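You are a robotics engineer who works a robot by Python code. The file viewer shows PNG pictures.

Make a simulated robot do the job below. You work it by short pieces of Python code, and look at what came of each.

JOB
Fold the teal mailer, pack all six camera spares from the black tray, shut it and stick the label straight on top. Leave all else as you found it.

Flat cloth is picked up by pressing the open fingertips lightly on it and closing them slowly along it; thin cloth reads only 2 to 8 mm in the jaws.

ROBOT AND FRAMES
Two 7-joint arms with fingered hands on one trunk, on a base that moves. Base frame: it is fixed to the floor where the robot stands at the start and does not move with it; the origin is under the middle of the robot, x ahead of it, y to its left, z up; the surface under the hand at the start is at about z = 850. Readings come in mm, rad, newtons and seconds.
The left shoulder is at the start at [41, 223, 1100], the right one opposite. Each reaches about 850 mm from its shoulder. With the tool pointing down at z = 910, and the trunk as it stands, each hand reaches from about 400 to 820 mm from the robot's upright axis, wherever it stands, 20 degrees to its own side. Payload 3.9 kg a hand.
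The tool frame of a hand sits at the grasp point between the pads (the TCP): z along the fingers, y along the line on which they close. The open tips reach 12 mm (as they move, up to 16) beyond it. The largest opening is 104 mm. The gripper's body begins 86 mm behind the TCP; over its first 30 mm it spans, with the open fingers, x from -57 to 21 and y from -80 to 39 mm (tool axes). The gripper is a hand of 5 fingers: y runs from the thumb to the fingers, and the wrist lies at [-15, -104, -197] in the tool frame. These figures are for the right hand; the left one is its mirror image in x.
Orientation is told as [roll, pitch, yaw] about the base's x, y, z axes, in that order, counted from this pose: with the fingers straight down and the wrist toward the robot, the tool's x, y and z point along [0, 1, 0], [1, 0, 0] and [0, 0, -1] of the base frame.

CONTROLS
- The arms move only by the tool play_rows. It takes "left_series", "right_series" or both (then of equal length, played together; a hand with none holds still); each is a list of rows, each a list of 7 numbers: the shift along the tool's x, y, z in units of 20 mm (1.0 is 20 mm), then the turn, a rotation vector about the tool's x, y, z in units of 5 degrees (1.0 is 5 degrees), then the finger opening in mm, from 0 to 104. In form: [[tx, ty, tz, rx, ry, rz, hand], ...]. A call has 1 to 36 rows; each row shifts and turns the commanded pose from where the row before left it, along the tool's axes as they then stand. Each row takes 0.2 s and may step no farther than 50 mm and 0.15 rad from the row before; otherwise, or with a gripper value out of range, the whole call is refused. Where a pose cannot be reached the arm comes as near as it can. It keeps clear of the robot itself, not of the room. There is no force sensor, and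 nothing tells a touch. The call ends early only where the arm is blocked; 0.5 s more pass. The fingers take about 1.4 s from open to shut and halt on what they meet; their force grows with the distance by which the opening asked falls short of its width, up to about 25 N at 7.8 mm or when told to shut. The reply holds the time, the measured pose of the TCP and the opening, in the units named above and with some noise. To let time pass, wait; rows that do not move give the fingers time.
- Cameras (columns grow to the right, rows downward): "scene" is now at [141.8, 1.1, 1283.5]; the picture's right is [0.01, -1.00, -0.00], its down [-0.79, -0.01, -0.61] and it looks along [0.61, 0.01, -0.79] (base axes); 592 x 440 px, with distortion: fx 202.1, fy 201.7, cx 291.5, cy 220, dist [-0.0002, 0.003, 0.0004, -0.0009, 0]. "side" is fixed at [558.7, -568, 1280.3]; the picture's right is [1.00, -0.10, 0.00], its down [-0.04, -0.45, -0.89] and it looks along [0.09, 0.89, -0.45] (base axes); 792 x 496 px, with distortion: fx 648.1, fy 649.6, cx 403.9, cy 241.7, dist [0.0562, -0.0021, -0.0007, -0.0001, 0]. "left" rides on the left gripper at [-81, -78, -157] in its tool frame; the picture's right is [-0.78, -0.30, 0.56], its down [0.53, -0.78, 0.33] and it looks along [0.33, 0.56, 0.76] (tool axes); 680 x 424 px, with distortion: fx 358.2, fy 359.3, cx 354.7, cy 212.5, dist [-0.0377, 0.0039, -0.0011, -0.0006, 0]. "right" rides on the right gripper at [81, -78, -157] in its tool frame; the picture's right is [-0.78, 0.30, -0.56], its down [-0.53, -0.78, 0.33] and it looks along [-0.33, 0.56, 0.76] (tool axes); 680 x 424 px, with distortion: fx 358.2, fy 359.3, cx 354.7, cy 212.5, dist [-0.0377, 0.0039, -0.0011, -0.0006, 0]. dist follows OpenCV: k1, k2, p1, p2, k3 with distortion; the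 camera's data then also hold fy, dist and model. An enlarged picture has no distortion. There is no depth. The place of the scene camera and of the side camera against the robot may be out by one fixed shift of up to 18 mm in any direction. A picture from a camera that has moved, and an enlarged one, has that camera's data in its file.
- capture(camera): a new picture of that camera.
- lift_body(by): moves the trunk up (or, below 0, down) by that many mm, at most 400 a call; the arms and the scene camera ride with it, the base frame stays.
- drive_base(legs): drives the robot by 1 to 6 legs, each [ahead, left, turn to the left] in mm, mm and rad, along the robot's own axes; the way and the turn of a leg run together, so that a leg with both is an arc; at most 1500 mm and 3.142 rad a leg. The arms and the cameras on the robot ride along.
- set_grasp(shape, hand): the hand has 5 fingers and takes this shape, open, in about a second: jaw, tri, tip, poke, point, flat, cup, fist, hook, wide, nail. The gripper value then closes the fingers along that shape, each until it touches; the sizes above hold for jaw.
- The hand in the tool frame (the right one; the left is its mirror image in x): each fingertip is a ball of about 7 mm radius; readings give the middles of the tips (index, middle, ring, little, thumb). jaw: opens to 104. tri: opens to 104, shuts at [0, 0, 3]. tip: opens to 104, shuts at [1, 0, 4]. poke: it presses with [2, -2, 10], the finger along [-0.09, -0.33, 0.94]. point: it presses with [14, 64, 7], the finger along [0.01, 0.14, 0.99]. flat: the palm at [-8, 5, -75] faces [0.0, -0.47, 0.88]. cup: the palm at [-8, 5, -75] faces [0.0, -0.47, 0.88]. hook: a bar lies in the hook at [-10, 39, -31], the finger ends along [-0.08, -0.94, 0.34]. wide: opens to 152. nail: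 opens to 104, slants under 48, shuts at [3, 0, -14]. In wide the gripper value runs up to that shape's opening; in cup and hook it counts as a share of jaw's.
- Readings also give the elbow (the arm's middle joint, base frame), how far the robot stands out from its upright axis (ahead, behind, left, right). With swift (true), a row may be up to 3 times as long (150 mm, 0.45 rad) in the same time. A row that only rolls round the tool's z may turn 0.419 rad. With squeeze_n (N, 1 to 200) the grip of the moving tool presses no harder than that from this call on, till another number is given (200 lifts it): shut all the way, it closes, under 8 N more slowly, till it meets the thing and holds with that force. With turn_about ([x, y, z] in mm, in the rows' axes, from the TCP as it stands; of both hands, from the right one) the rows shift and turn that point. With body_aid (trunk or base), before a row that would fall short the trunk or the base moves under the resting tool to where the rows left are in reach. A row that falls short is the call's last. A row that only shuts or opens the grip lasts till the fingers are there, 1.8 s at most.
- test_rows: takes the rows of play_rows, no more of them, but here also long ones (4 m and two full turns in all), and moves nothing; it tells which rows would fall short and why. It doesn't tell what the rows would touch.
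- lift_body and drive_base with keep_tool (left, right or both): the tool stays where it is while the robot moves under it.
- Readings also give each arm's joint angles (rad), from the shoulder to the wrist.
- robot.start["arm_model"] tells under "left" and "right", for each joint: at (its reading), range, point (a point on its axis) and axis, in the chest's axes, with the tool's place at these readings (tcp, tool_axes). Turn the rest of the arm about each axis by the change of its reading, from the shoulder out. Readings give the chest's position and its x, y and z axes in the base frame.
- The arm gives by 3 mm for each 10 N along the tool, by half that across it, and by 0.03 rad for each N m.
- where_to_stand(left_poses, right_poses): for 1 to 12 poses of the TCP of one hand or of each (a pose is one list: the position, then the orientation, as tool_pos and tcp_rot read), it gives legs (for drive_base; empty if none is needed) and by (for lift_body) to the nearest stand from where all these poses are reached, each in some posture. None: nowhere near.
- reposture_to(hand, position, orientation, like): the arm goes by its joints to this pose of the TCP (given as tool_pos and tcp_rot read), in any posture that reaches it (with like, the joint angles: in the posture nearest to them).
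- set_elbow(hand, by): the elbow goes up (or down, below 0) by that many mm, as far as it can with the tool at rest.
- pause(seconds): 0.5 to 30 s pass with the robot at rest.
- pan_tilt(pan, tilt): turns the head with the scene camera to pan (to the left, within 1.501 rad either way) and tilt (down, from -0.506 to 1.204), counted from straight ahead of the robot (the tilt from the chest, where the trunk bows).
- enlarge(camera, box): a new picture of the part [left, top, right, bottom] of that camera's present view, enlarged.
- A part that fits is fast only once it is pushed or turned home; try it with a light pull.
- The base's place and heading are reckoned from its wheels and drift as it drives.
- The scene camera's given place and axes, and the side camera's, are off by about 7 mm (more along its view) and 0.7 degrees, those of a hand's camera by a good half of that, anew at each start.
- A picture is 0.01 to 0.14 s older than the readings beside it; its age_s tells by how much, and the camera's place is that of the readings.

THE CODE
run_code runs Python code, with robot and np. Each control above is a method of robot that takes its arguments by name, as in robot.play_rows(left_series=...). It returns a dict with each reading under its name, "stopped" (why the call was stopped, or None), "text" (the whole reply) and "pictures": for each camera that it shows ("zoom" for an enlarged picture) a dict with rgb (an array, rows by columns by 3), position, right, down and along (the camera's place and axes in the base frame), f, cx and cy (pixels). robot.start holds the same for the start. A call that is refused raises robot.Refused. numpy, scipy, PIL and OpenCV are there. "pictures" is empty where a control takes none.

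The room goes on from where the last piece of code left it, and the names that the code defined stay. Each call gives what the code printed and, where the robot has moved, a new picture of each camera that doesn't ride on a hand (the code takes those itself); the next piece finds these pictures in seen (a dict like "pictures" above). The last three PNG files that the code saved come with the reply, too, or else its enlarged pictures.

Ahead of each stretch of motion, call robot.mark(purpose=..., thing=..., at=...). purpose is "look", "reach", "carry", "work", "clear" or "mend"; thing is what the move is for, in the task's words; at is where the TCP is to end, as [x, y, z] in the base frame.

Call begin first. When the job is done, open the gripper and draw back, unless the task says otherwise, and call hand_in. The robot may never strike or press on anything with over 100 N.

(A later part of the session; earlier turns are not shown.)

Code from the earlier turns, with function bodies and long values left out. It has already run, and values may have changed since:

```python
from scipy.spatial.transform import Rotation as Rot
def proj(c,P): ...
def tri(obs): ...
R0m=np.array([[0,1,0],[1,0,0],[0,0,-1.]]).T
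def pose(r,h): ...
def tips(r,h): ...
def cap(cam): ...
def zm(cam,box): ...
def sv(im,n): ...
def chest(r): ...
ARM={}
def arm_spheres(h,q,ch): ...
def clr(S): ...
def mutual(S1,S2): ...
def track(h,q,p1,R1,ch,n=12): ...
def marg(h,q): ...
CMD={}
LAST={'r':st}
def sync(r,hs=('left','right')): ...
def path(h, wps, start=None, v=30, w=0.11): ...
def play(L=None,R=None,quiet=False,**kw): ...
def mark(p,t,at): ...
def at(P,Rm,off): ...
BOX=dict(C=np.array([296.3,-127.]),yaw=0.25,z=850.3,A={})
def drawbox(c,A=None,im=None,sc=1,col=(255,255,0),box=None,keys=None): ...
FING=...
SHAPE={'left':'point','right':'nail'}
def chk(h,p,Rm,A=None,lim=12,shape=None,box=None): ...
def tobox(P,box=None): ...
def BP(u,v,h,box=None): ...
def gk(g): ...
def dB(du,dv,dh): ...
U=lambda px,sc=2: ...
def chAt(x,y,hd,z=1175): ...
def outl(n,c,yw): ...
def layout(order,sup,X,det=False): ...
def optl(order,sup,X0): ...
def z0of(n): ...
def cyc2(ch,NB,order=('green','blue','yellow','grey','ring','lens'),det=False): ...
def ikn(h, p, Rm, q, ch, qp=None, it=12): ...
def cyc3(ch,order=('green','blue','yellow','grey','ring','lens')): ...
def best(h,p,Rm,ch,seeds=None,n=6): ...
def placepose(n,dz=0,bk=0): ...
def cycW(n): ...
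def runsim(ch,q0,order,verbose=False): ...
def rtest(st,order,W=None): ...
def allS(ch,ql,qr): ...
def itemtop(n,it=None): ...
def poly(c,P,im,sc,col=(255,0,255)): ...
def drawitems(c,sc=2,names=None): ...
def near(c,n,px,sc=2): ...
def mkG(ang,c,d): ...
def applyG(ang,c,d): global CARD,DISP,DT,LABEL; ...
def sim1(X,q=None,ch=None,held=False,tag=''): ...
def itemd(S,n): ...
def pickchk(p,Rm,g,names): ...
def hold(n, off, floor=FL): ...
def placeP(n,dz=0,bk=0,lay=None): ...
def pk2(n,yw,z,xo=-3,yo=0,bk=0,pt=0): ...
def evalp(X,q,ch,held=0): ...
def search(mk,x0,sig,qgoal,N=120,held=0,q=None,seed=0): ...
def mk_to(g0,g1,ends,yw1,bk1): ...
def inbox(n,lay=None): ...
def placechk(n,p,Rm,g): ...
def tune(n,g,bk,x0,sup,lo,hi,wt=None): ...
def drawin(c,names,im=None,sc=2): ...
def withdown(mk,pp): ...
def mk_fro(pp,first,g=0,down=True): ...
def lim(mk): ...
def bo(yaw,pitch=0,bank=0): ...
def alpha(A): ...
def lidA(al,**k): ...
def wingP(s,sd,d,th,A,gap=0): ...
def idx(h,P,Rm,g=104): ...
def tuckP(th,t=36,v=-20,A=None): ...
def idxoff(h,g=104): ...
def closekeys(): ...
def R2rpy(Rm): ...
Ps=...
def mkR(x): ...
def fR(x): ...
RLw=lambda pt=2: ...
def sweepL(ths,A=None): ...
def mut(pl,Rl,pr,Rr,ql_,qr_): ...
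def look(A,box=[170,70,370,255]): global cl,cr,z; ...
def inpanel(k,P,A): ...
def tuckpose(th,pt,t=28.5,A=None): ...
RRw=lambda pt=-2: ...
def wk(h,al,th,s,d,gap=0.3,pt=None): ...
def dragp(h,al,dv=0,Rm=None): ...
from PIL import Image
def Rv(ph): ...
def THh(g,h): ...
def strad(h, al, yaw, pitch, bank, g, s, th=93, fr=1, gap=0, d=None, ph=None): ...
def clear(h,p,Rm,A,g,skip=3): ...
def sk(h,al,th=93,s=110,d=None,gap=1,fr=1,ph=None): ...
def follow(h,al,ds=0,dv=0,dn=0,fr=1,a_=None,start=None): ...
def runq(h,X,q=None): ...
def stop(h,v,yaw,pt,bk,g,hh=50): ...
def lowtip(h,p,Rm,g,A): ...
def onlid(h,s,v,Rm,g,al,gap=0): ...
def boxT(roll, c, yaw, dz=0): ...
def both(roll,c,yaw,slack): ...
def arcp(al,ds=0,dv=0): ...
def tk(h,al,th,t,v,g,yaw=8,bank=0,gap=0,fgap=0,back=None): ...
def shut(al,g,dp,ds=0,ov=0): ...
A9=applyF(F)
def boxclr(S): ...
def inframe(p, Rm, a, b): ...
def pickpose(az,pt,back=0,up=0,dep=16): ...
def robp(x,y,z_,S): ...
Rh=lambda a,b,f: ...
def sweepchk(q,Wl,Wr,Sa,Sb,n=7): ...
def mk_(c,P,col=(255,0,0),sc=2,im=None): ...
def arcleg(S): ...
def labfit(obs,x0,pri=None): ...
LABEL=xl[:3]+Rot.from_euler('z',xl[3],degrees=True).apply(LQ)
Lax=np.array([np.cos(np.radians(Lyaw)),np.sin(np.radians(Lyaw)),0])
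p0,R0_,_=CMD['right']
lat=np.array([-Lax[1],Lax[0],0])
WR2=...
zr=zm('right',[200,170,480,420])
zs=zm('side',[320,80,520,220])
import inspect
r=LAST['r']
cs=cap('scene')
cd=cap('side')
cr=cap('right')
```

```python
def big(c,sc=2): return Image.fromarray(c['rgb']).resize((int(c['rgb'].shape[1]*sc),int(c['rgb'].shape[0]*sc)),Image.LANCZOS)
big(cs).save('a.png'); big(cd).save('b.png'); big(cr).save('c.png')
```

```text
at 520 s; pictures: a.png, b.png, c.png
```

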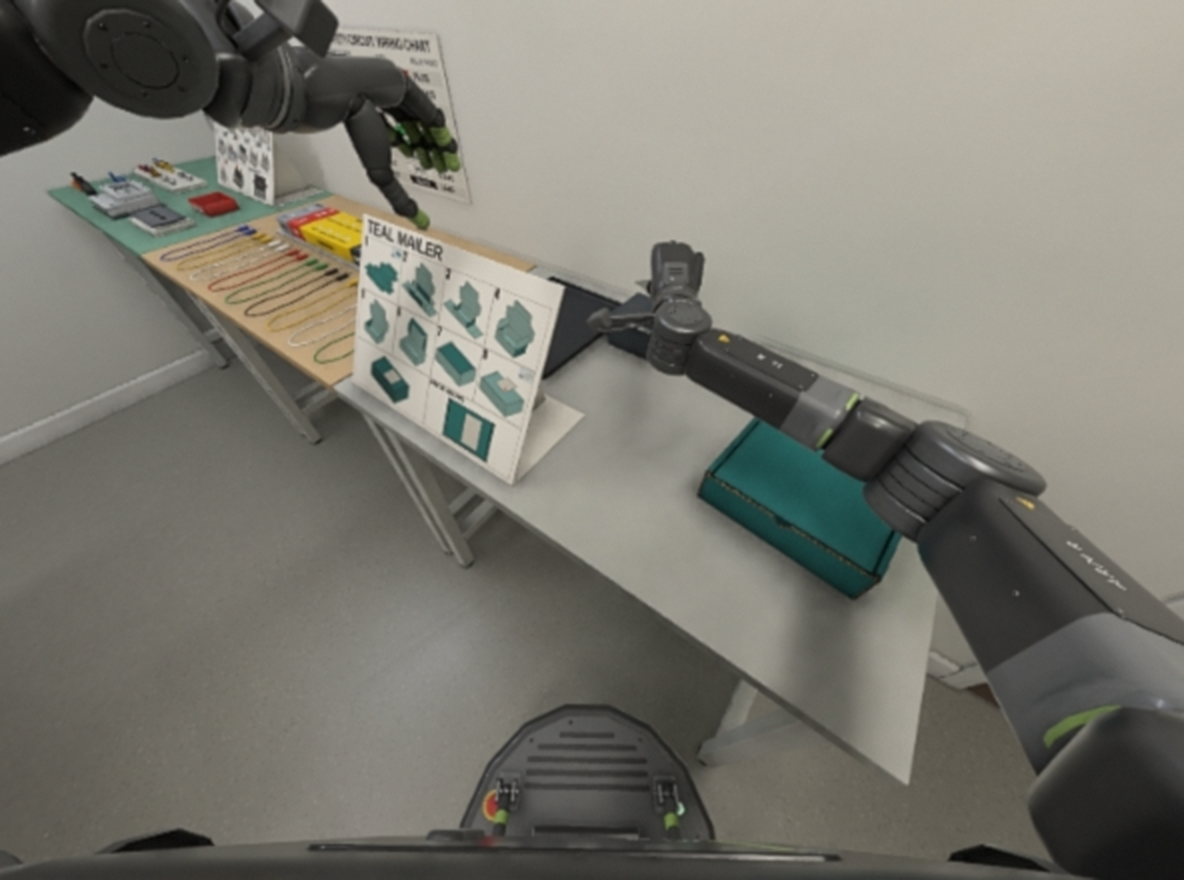

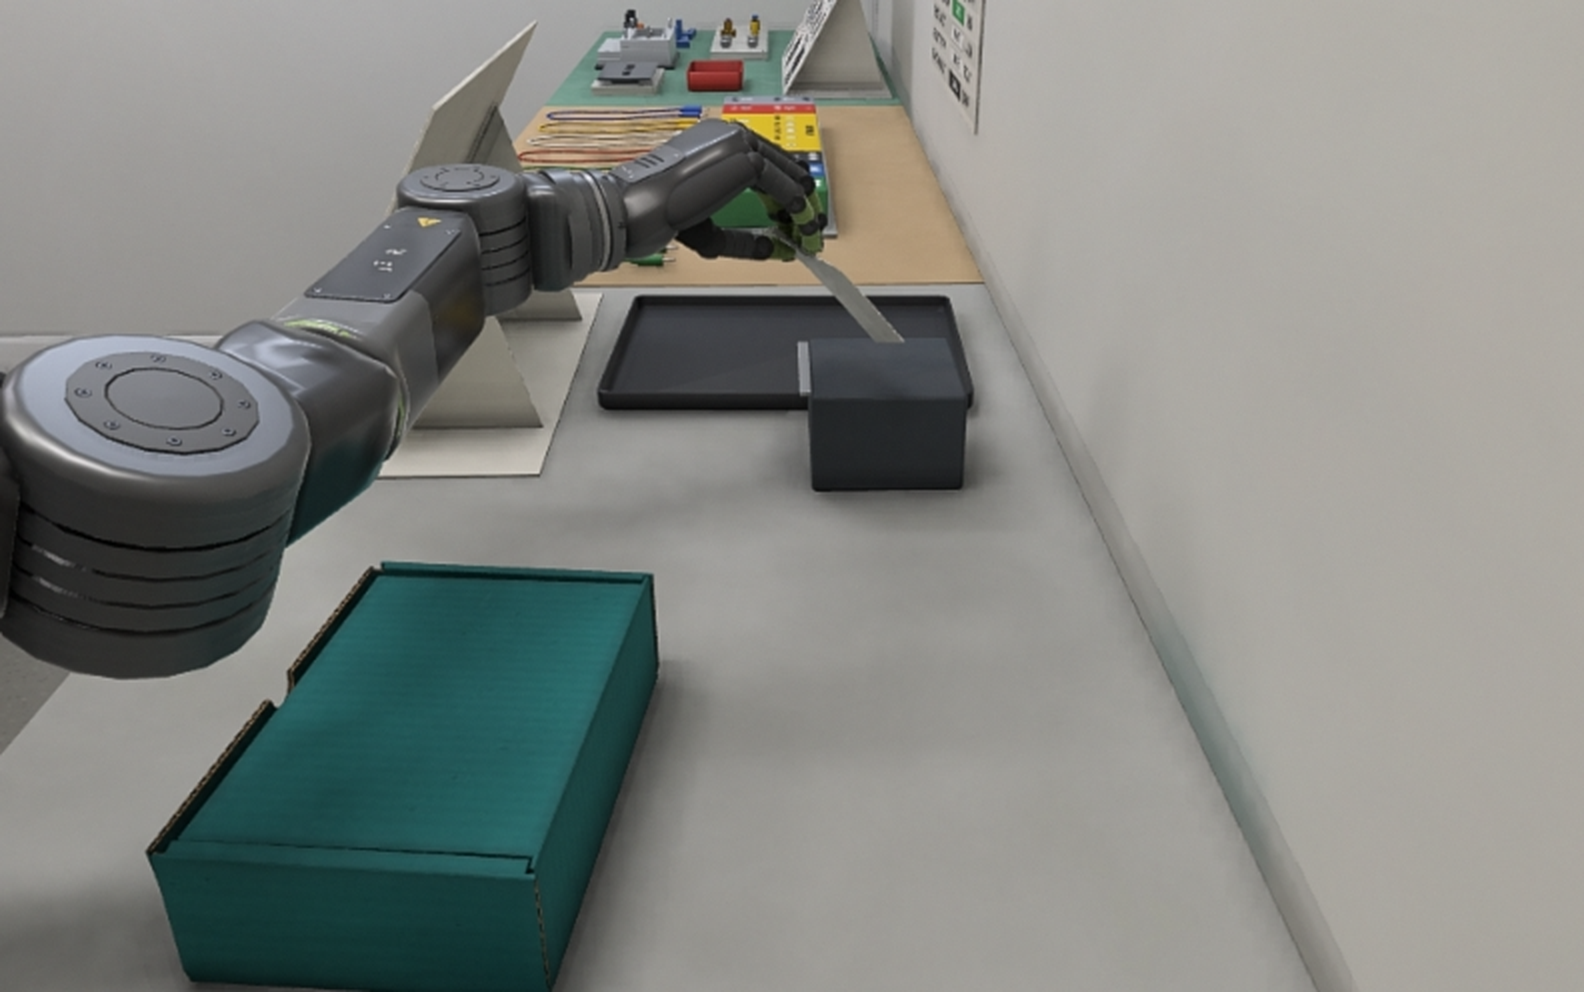

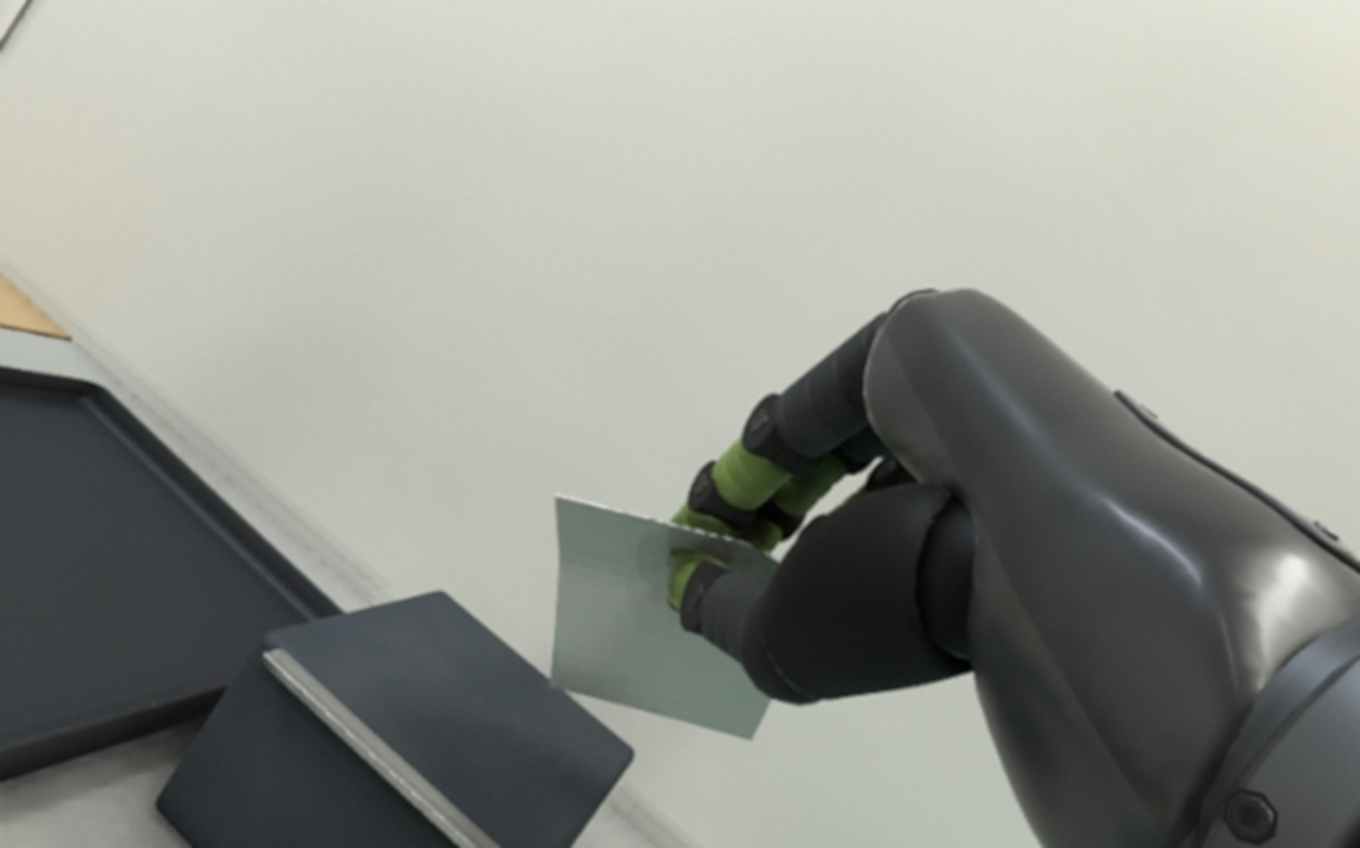

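```python
zc=zm('scene',[175,165,285,245]); big(zc,2).save('a.png')
zs=zm('side',[375,100,475,185]); big(zs,2).save('b.png')
zr=zm('right',[255,225,425,385]); big(zr,2).save('c.png')
print(zc['rgb'].shape,zs['rgb'].shape,zr['rgb'].shape)
```

```text
(444, 592, 3) (498, 792, 3) (423, 680, 3)
at 520 s; pictures: a.png, b.png, c.png
```

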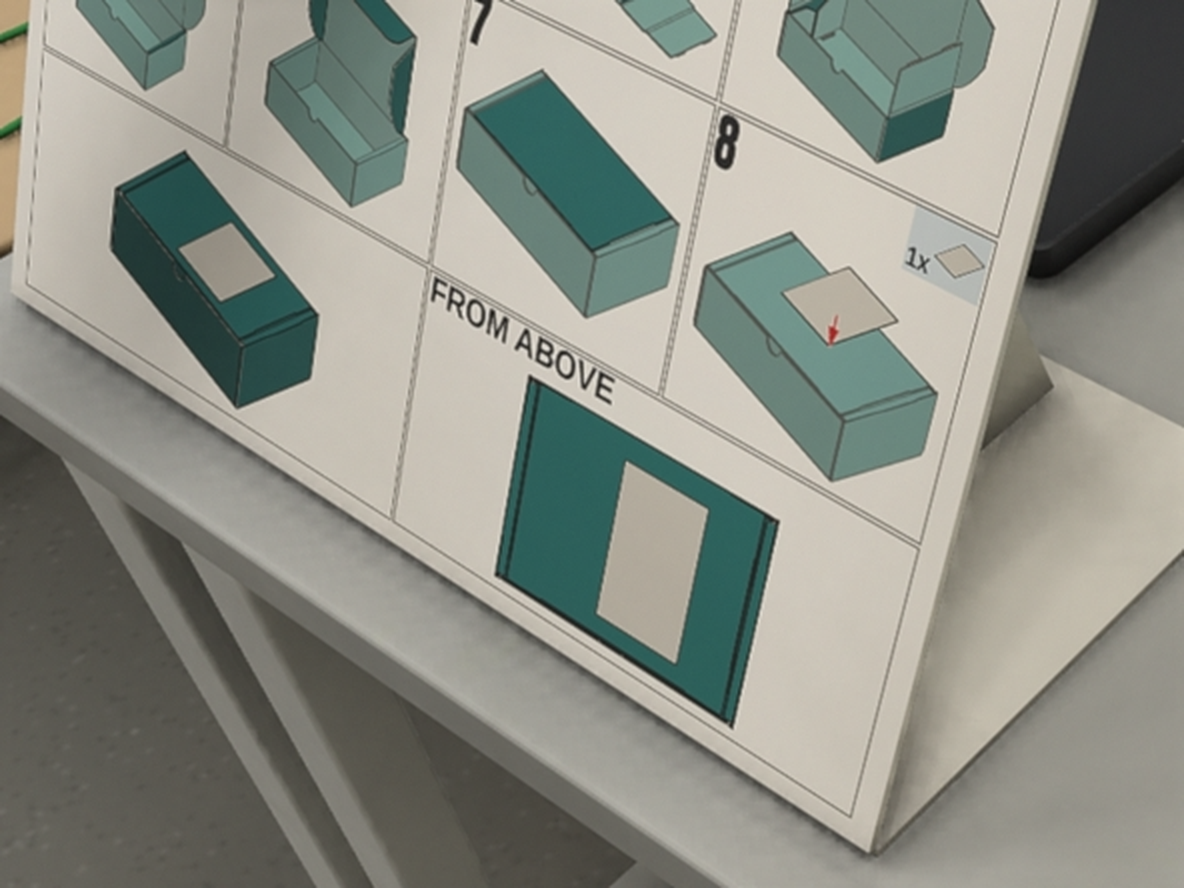

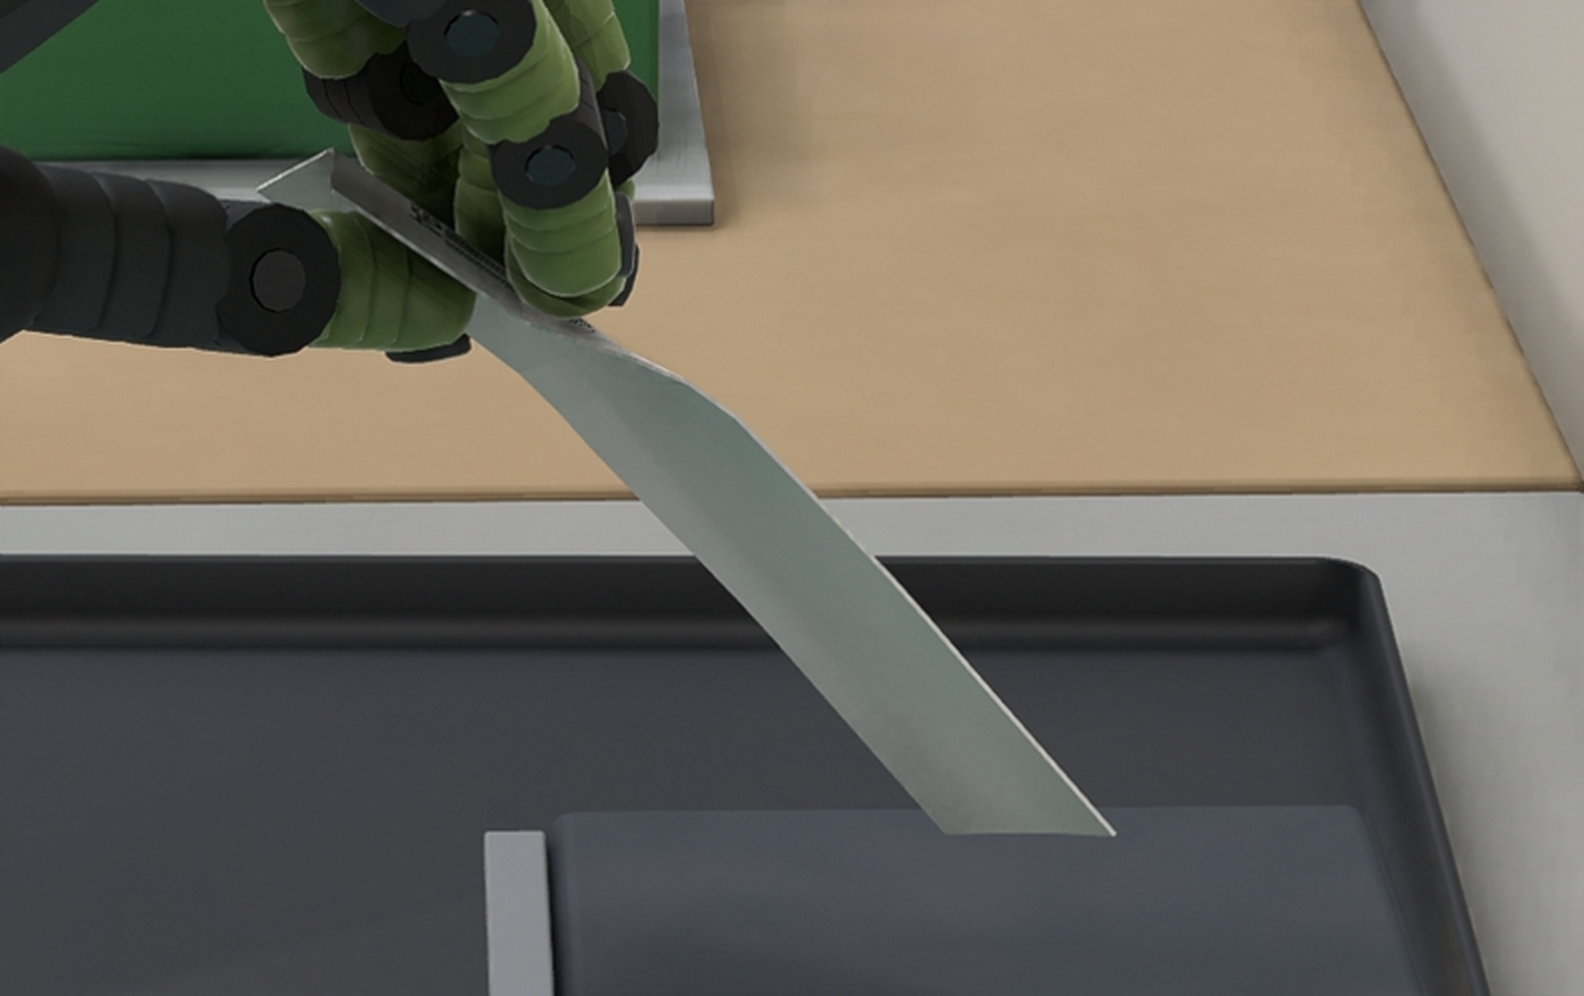

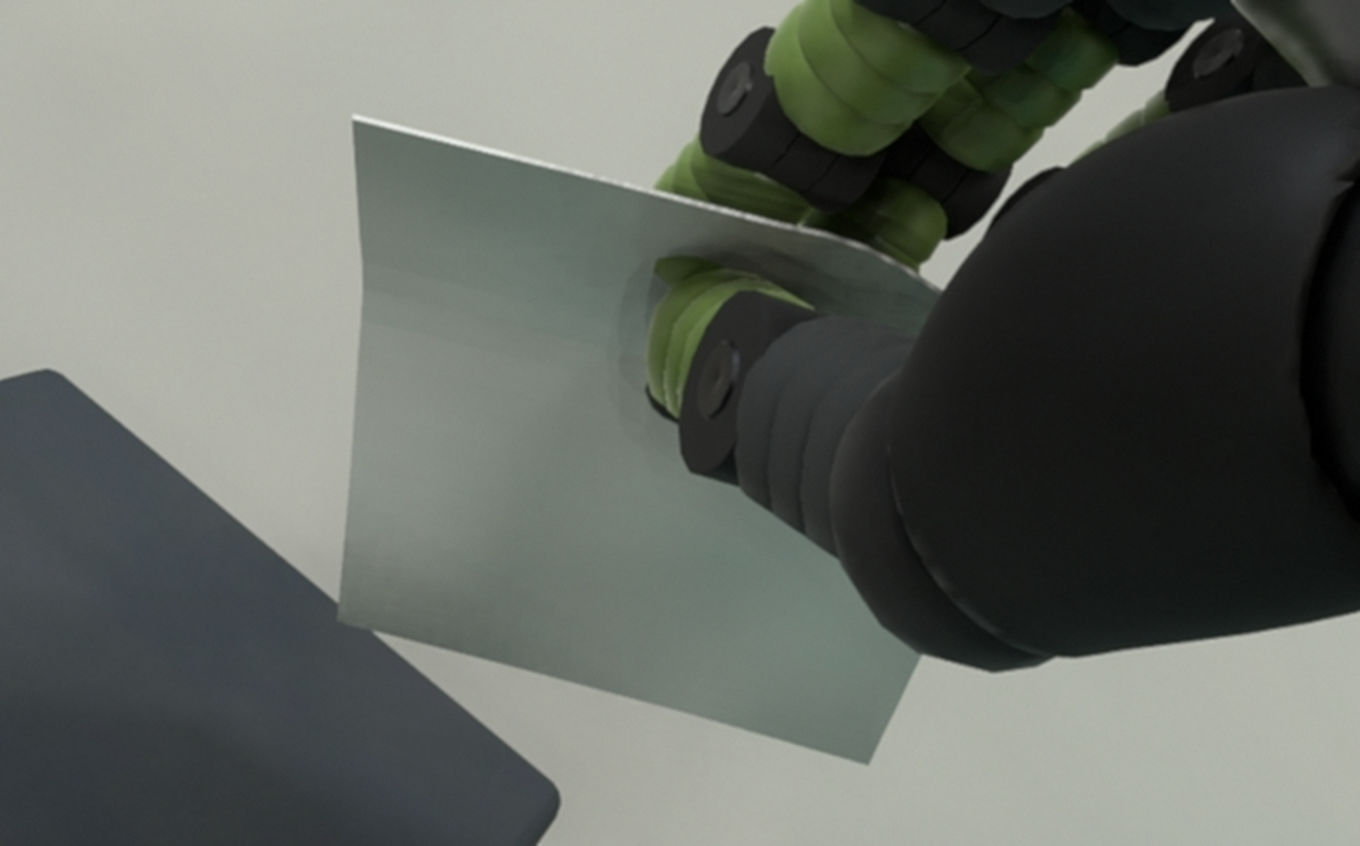

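```python
r=LAST['r']; p,Rm=pose(r,'right')
Cn={}
for n,a,b in (('NL',(354,119),(258,190)),('FL',(339,621),(945,833)),('FR',(868,765),(1115,835))):
    X,e=tri([(zr,U(a)),(zs,U(b))]); Cn[n]=X; print(n,X.round(1),e,'tool',((X-p)@Rm).round(1))
print('NL-FL',np.linalg.norm(Cn['NL']-Cn['FL']).round(1),'FL-FR',np.linalg.norm(Cn['FR']-Cn['FL']).round(1),'NL-FR',np.linalg.norm(Cn['FR']-Cn['NL']).round(1))
print('thumb in side',(proj(zs,tips(r,'right'))+0.5)*2-0.5)
print('thumb in right',(proj(zr,tips(r,'right'))+0.5)*2-0.5)
a=Cn['FL']-Cn['NL']; b=Cn['FL']-Cn['FR']; print(a/np.linalg.norm(a),b/np.linalg.norm(b),np.degrees(np.arccos(a@b/np.linalg.norm(a)/np.linalg.norm(b))))
```

```text
NL [ 602.4  291.5 1029.8] [0.6, 0.6] tool [44.7 -8.  -4.3]
FL [681.6 273.  955.6] [0.2, 0.2] tool [ -6.2 -28.7  91.1]
FR [690.4 205.4 979.7] [0.3, 0.3] tool [-70.9 -22.1  59.7]
NL-FL 110.1 FL-FR 72.3 NL-FR 132.9
thumb in side [[528.552 216.979]
 [597.415 242.828]
 [644.545 281.458]
 [650.284 268.392]
 [492.205 314.236]]
thumb in right [[ 705.844  224.78 ]
 [ 824.012  287.71 ]
 [ 962.293  373.834]
 [1135.622  423.428]
 [ 712.331  346.868]]
[ 0.719 -0.168 -0.674] [-0.121  0.935 -0.334] 91.12550100878487
at 520 s; pictures: none, as the robot has not moved
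```

```python
import copy
def shc(c,d):
    c2=dict(c); c2['position']=np.array(c['position'],float)+d; return c2
for dx in (0,4,7,10):
    z2=shc(zs,np.array([dx,0,0.]))
    C2={}
    for n,a,b in (('NL',(354,119),(258,190)),('FL',(339,621),(945,833)),('FR',(868,765),(1115,835))):
        X,e=tri([(zr,U(a)),(z2,U(b))]); C2[n]=X
    print(dx,'thumb px',((proj(z2,tips(r,'right')[4])+0.5)*2-0.5).round(),e,[np.linalg.norm(C2[a]-C2[b]).round(1) for a,b in (('NL','FL'),('FL','FR'),('NL','FR'))],{n:((X-p)@Rm).round(1).tolist() for n,X in C2.items()})
    if dx==7: LT={n:(X-p)@Rm for n,X in C2.items()}
def labR(t,LT=None):
    LT=LT or globals()['LT']
    ew=LT['FL']-LT['FR']; ew/=np.linalg.norm(ew); el=LT['FL']-LT['NL']; el-=ew*(el@ew); el/=np.linalg.norm(el)
    T=np.c_[el,ew,np.cross(el,ew)]
    l=dB(np.cos(np.radians(t)),0,-np.sin(np.radians(t))); w=dB(0,1,0)
    return np.c_[l,w,np.cross(l,w)]@T.T
def ypb(Rm): 
    e=Rot.from_matrix(Rm@R0m.T).as_euler('ZXY',degrees=True); return np.round([e[0],e[2],e[1]],1)
for t in (45,35,30,25,20,15):
    Rr=labR(t); P=at(BP(57,-20,66),Rr,(LT['FL']+LT['FR'])/2)
    print(t,ypb(Rr),P.round(),tobox(P).round(),'wrist',(P+Rr@[-15,-104,-197]).round(),chk('right',P,Rr,A9,lim=15))
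```

```text
0 thumb px [[492. 314.]] [0.3, 0.3] [np.float64(110.1), np.float64(72.3), np.float64(132.9)] {'NL': [44.7, -8.0, -4.3], 'FL': [-6.2, -28.7, 91.1], 'FR': [-70.9, -22.1, 59.7]}
4 thumb px [[457. 315.]] [1.0, 1.0] [np.float64(110.3), np.float64(73.3), np.float64(133.6)] {'NL': [43.8, -6.1, -0.7], 'FL': [-7.4, -27.3, 94.6], 'FR': [-72.9, -20.7, 62.5]}
7 thumb px [[430. 316.]] [1.6, 1.6] [np.float64(110.4), np.float64(74.1), np.float64(134.2)] {'NL': [43.2, -4.6, 1.9], 'FL': [-8.3, -26.2, 97.2], 'FR': [-74.4, -19.6, 64.6]}
10 thumb px [[403. 317.]] [2.1, 2.1] [np.float64(110.5), np.float64(74.8), np.float64(134.7)] {'NL': [42.6, -3.2, 4.6], 'FL': [-9.2, -25.1, 99.8], 'FR': [-75.9, -18.5, 66.7]}
45 [  8.6 -60.8  18.1] [430. -90. 986.] [[ -6. -21. 135.]] wrist [ 212. -139.  986.] []
35 [ 11.3 -70.5  14.5] [419. -87. 974.] [[-17. -21. 123.]] wrist [ 204. -137.  939.] []
30 [ 12.4 -75.3  12.5] [414. -86. 967.] [[-22. -21. 117.]] wrist [ 203. -137.  915.] ['thumb[8/23]-front 14']
25 [ 13.4 -79.9  10.5] [410. -86. 960.] [[-26. -21. 110.]] wrist [ 204. -137.  891.] ['thumb[9/23]-front 2', 'thumb[10/23]-lid 5', 'thumb[10/23]-tuck 5', 'body-table -0']
20 [ 14.1 -84.5   8.3] [407. -85. 953.] [[-29. -21. 102.]] wrist [ 208. -138.  867.] ['thumb[9/23]-front -10', 'thumb[10/23]-lid -5', 'thumb[10/23]-tuck -5', 'body[21/41]-front 15', 'body-table -24']
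15 [ 14.7 -89.    6.2] [404. -84. 945.] [[-32. -21.  95.]] wrist [ 213. -139.  844.] ['thumb[9/23]-front -12', 'thumb[13/23]-lid -12', 'thumb[12/23]-tuck -11', 'body[22/41]-front 7', 'body[22/41]-eFR 11', 'body[22/41]-oR 15', 'body-table -47']
at 520 s; pictures: none, as the robot has not moved
```

```python
r=LAST['r']; Sa=(-76,-23,np.degrees(0.528))
q0={h:np.array(r[h+'_joint angles']) for h in ('left','right')}
FE=(LT['FL']+LT['FR'])/2
R38=labR(38); Ph=at(BP(57,-20,80),R38,FE); Pt=at(BP(57,-20,66),R38,FE); Pl=Pt+dB(-12,0,-22); Pw=Pl+dB(-55,0,20)
print(tobox(Pl),chk('right',Pl,R38,A9,lim=25),chk('right',Pw,R38,A9,lim=25,shape='j20'))
def tipoff(h,g,fs=('index','middle')): return np.mean([FING[gk(g)][f][-1,:3] for f in fs],0)*[1 if h=='right' else -1,1,1]
print([k for k in FING], tipoff('left',40),FING['j40']['index'][-3:])
RLp=bo(-55,8,0); PLp=at(BP(42,-20,73),RLp,tipoff('left',40))
Rs=bo(5,6,0); Ps=[at(BP(u,v,73),Rs,tipoff('right',20)) for u,v in ((50,-45),(-55,-45),(50,5),(-55,5))]
def evalS(S,verbose=False):
    c=chAt(*S,1174); out=[]
    q=q0['right'].copy(); mm=9; me=0
    for P,Rr in [(Ph,R38),(Pl,R38),(Pw,R38)]+[(x,Rs) for x in Ps]:
        q,e,w=track('right',q,P,Rr,c,8); mm=min(mm,marg('right',q).min()); me=max(me,e)
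        if P is Pl: qR=q.copy()
        if verbose: print('R',q.round(2),round(e,1),clr(arm_spheres('right',q,c)))
    out+=[round(mm,2),round(me,1),clr(arm_spheres('right',qR,c))[2]]
    q=q0['left'].copy(); mm=9; me=0; mc=999
    for P,Rr in [(PLp+dB(0,60,120),RLp),(PLp,RLp)]:
        q,e,w=track('left',q,P,Rr,c,8); mm=min(mm,marg('left',q).min()); me=max(me,e); mc=min(mc,w)
        if verbose: print('L',q.round(2),round(e,1),w)
    out+=[round(mm,2),round(me,1),mc,mutual(arm_spheres('left',q,c),arm_spheres('right',qR,c))]
    return [float(x) for x in out]
for S in [(-101,-87,-10),(-110,-60,0),(-130,-60,5),(-150,-60,5),(-150,-50,10),(-130,-90,0),(-150,-90,0),(-150,-90,8),(-170,-70,5)]:
    print(S,evalS(S))
```

```text
[[-25.98  -20.659 105.147]] ['thumb[10/23]-front 10', 'thumb[12/23]-lid 13', 'thumb[12/23]-tuck 13'] []
Traceback (most recent call last):
  File "code355", line 7, in <module>
    print([k for k in FING], tipoff('left',40),FING['j40']['index'][-3:])
                             ~~~~~~^^^^^^^^^^^
  File "code355", line 6, in tipoff
    def tipoff(h,g,fs=('index','middle')): return np.mean([FING[gk(g)][f][-1,:3] for f in fs],0)*[1 if h=='right' else -1,1,1]
                                                           ~~~~~~~~~~~^^^
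KeyError: 'middle'
at 520 s; pictures: none, as the robot has not moved
```

```python
print(list(FING)[:30],len(FING)); print({k:(v.shape,v[-1].round(1).tolist()) for k,v in FING['j40'].items()}); print({k:(v[-1].round(1).tolist()) for k,v in FING['j20'].items()}); print({k:(v[-1].round(1).tolist()) for k,v in FING['j0'].items()})
```

```text
['nail', 'point', 0, 1, 2, 3, 4, 5, 6, 7, 8, 9, 10, 11, 12, 13, 14, 15, 16, 17, 18, 19, 20, 21, 22, 23, 24, 25, 26, 27] 414
{'index': ((19, 4), [6.0, 26.8, 3.6, 7.0]), 'mid': ((21, 4), [-11.2, 27.0, 4.0, 7.0]), 'ring': ((18, 4), [-27.4, 28.0, 0.0, 7.0]), 'little': ((15, 4), [-42.4, 28.1, -14.7, 7.0]), 'thumb': ((21, 4), [0.0, -27.8, 2.8, 8.0])}
{'index': [6.0, 16.9, 3.8, 7.0], 'mid': [-11.1, 17.0, 4.0, 7.0], 'ring': [-27.2, 18.0, 0.0, 7.0], 'little': [-42.2, 19.0, -13.3, 7.0], 'thumb': [0.0, -17.9, 2.9, 8.0]}
{'index': [6.0, 7.0, 4.0, 7.0], 'mid': [-11.0, 7.0, 4.0, 7.0], 'ring': [-27.0, 8.0, 0.0, 7.0], 'little': [-42.0, 10.0, -12.0, 7.0], 'thumb': [0.0, -8.0, 3.0, 8.0]}
at 520 s; pictures: none, as the robot has not moved
```

```python
def tipoff(h,g,fs=('index','mid')): return np.mean([FING[gk(g)][f][-1,:3] for f in fs],0)*[1 if h=='right' else -1,1,1]
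RLp=bo(-55,8,0); PLp=at(BP(42,-20,73),RLp,tipoff('left',40))
Rs=bo(5,6,0); Ps=[at(BP(u,v,73),Rs,tipoff('right',20)) for u,v in ((50,-45),(-55,-45),(50,5),(-55,5))]
def evalS(S,verbose=False):
    c=chAt(*S,1174); out=[]
    q=q0['right'].copy(); mm=9; me=0
    for P,Rr in [(Ph,R38),(Pl,R38),(Pw,R38)]+[(x,Rs) for x in Ps]:
        q,e,w=track('right',q,P,Rr,c,8); mm=min(mm,marg('right',q).min()); me=max(me,e)
        if P is Pl: qR=q.copy()
        if verbose: print('R',q.round(2),round(e,1),clr(arm_spheres('right',q,c)))
    out+=[round(mm,2),round(me,1),clr(arm_spheres('right',qR,c))[2]]
    q=q0['left'].copy(); mm=9; me=0; mc=999
    for P,Rr in [(PLp+dB(0,60,120),RLp),(PLp,RLp)]:
        q,e,w=track('left',q,P,Rr,c,8); mm=min(mm,marg('left',q).min()); me=max(me,e); mc=min(mc,w)
        if verbose: print('L',q.round(2),round(e,1),w)
    out+=[round(mm,2),round(me,1),mc,mutual(arm_spheres('left',q,c),arm_spheres('right',qR,c))]
    return [float(x) for x in out]
for S in [(-101,-87,-10),(-110,-60,0),(-130,-60,5),(-150,-60,5),(-150,-50,10),(-130,-90,0),(-150,-90,0),(-150,-90,8),(-170,-70,5)]:
    print(S,evalS(S))
print({h:ARM[h]['rng'].round(2).tolist() for h in ARM})
```

```text
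(-101, -87, -10) [0.17, 0.0, 9.0, 0.72, 0.0, 111.0, 82.0]
(-110, -60, 0) [0.14, 0.1, 9.0, 0.61, 0.0, 131.0, 82.0]
(-130, -60, 5) [0.16, 0.1, 9.0, 0.4, 0.0, 160.0, 82.0]
(-150, -60, 5) [0.22, 0.0, 9.0, 0.3, 0.0, 174.0, 82.0]
(-150, -50, 10) [0.2, 0.0, 9.0, 0.01, 7.4, 160.0, 81.0]
(-130, -90, 0) [0.16, 0.0, 9.0, 0.64, 0.0, 149.0, 82.0]
(-150, -90, 0) [0.22, 0.0, 9.0, 0.57, 0.0, 164.0, 82.0]
(-150, -90, 8) [0.15, 0.0, 9.0, 0.24, 0.0, 183.0, 82.0]
(-170, -70, 5) [0.26, 0.0, 9.0, 0.11, 5.8, 184.0, 81.0]
{'left': [[-1.15, 2.97], [-0.4, 2.57], [-2.57, 2.57], [0.03, 2.51], [-2.86, 2.86], [-2.01, 2.01], [-3.0, 3.0]], 'right': [[-1.15, 2.97], [-0.4, 2.57], [-2.57, 2.57], [0.03, 2.51], [-2.86, 2.86], [-2.01, 2.01], [-3.0, 3.0]]}
at 520 s; pictures: none, as the robot has not moved
```

```python
S2=(-150,-80,0)
print(evalS(S2,True))
Wl=CMD['left']; Wr=CMD['right']
sweepchk(q0,Wl,Wr,Sa,S2)
for f in np.linspace(0,1,6):
    S=tuple(np.array(Sa)+f*(np.array(S2)-Sa)); p_,R_=inframe(Wr[0],Wr[1],Sa,S); print(np.round(S),p_.round(),[(p_+R_@LT[k]).round().tolist() for k in ('FL','FR')], inframe(Wl[0],Wl[1],Sa,S)[0].round())
print(arcleg(S2))
```

```text
R [ 0.84  0.42 -1.31  1.79 -0.94 -1.14  1.91] 0.0 (335, 437, 45)
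R [ 0.79  0.41 -1.35  1.74 -1.03 -1.16  1.98] 0.0 (333, 449, 9)
R [ 0.74  0.42 -1.37  1.93 -1.03 -1.27  1.84] 0.0 (343, 503, 73)
R [ 1.23  0.17 -1.03  1.22  0.6  -1.53  0.93] 0.0 (300, 320, 137)
R [ 1.12  0.24 -1.06  1.67  0.57 -1.78  1.16] 0.0 (294, 424, 137)
R [ 1.28  0.02 -1.06  1.04  0.57 -1.49  0.94] 0.0 (251, 313, 137)
R [ 1.16  0.1  -1.09  1.52  0.54 -1.76  1.18] 0.0 (245, 417, 137)
L [ 1.79  0.22 -1.66  0.76  2.03 -1.25 -0.66] 0.0 172
L [ 1.61  0.14 -1.73  0.82  1.95 -1.02 -0.58] 0.0 163
[0.23, 0.0, 9.0, 0.55, 0.0, 163.0, 82.0]
[-76. -23.  30.] [((131, 488, 353), 441, 402), ((36, 193, 136), 67, 92)]
[-88. -32.  25.] [((121, 462, 353), 406, 385), ((87, 181, 136), 71, 106)]
[-101.  -42.   20.] [((113, 439, 353), 372, 372), ((142, 175, 136), 79, 154)]
[-113.  -52.   15.] [((114, 419, 353), 342, 363), ((198, 175, 136), 79, 217)]
[-125.  -61.   10.] [((138, 402, 353), 316, 357), ((255, 180, 147), 79, 286)]
[-138.  -70.    5.] [((176, 388, 353), 296, 360), ((313, 190, 147), 79, 333)]
[-150.  -80.    0.] [((224, 379, 353), 286, 376), ((371, 205, 147), 80, 385)]
[-76. -23.  30.] [ 629.  253. 1034.] [[688.0, 272.0, 954.0], [697.0, 203.0, 979.0]] [ 326.  394. 1229.]
[-91. -34.  24.] [ 639.  166. 1034.] [[700.0, 178.0, 954.0], [701.0, 109.0, 979.0]] [ 353.  338. 1229.]
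[-106.  -46.   18.] [ 641.   76. 1034.] [[703.0, 82.0, 954.0], [697.0, 13.0, 979.0]] [ 375.  278. 1229.]
[-120.  -57.   12.] [ 635.  -15. 1034.] [[697.0, -15.0, 954.0], [684.0, -83.0, 979.0]] [ 392.  214. 1229.]
[-135.  -69.    6.] [ 621. -106. 1034.] [[683.0, -113.0, 954.0], [662.0, -179.0, 979.0]] [ 403.  147. 1229.]
[-150.  -80.    0.] [ 598. -197. 1034.] [[659.0, -210.0, 954.0], [631.0, -274.0, 979.0]] [ 407.   78. 1229.]
[[-87.32079066396685, -36.1335819979204, -0.528]]
at 520 s; pictures: none, as the robot has not moved
```

```python
S2=(-128,-72,0.5)
print(evalS(S2))
mark('carry','label',inframe(Wr[0],Wr[1],Sa,S2)[0])
r=robot.drive_base(legs=arcleg(S2)); LAST['r']=r; sync(r); CMD['right'][2]=0.; CMD['left'][2]=60.
print(r['text']); ch=chest(r)
```

```text
[0.17, 0.0, 9.0, 0.58, 0.0, 146.0, 82.0]
clock: 522.7
left_tool_pos: [427.2, 91.5, 1229.7]
left_tcp_rot: [-0.157, -0.433, -0.272]
left_grip_width: 60.3
left_shape: jaw
left_fingertips: [[-5.8, 37.0, 4.5], [11.1, 37.2, 3.9], [28.0, 37.8, 1.3], [41.5, 39.2, -11.4], [-0.6, -37.7, 3.1]]
left_joint angles: [2.187, 0.906, -1.728, 1.792, 1.403, -0.833, 0.81]
left_elbow: [69.6, 399.9, 1288.3]
right_tool_pos: [619.9, -178.8, 1033.9]
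right_tcp_rot: [0.005, -0.923, -0.076]
right_grip_width: 2.0
right_shape: jaw
right_fingertips: [[5.0, 4.1, 2.9], [-10.2, 4.7, 2.3], [-27.3, 2.6, -1.5], [-42.5, 2.7, -12.3], [0.1, -7.5, 2.1]]
right_joint angles: [1.215, 0.382, -1.241, 1.299, -0.354, -0.93, 1.497]
right_elbow: [188.0, -395.8, 1060.5]
trunk travel left (down, up): [-289.0, 102.0]
robot x, y, heading: [-130.7, -72.0, 0.01]
stands out: [766.0, 373.0, 540.0, 405.0]
chest position: [-147.3, -71.2, 1173.8]
chest axes: [[0.9991, 0.0145, -0.0408], [-0.0145, 0.9999, -0.0005], [0.0408, 0.0011, 0.9992]]
head pan, tilt: [0.009, 0.801]
at 523 s; pictures: scene, side
```

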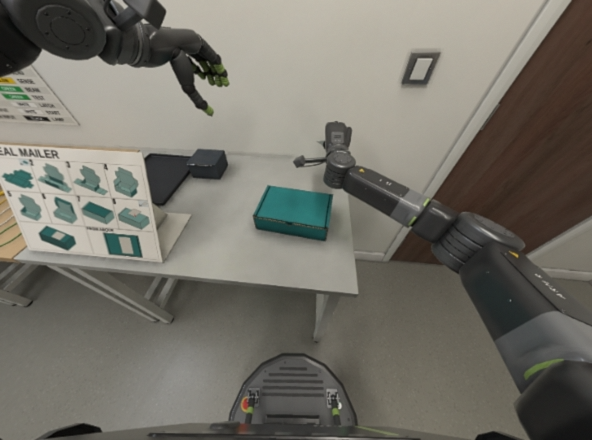

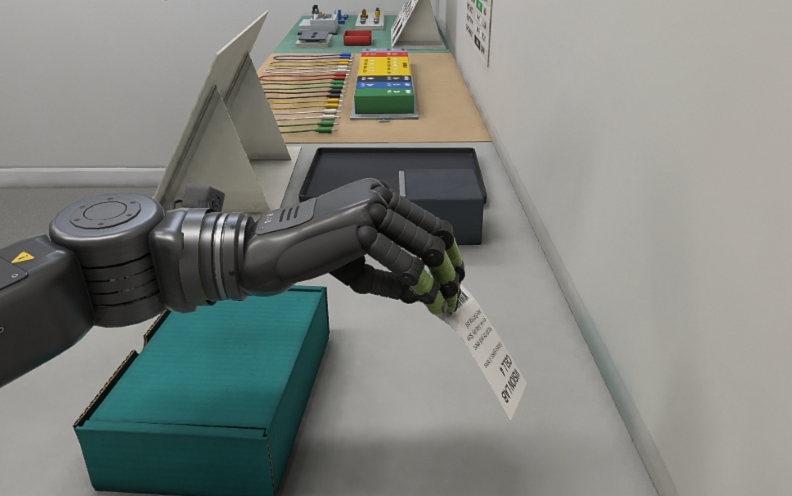

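```python
z=zm('scene',[240,172,350,252]); cl=cap('left'); zs=zm('side',[400,250,580,430])
big(z).save('a.png'); sv(drawbox(cl,A9,sc=2),'b.png'); big(zs).save('c.png')
```

```text
at 523 s; pictures: a.png, b.png, c.png
```

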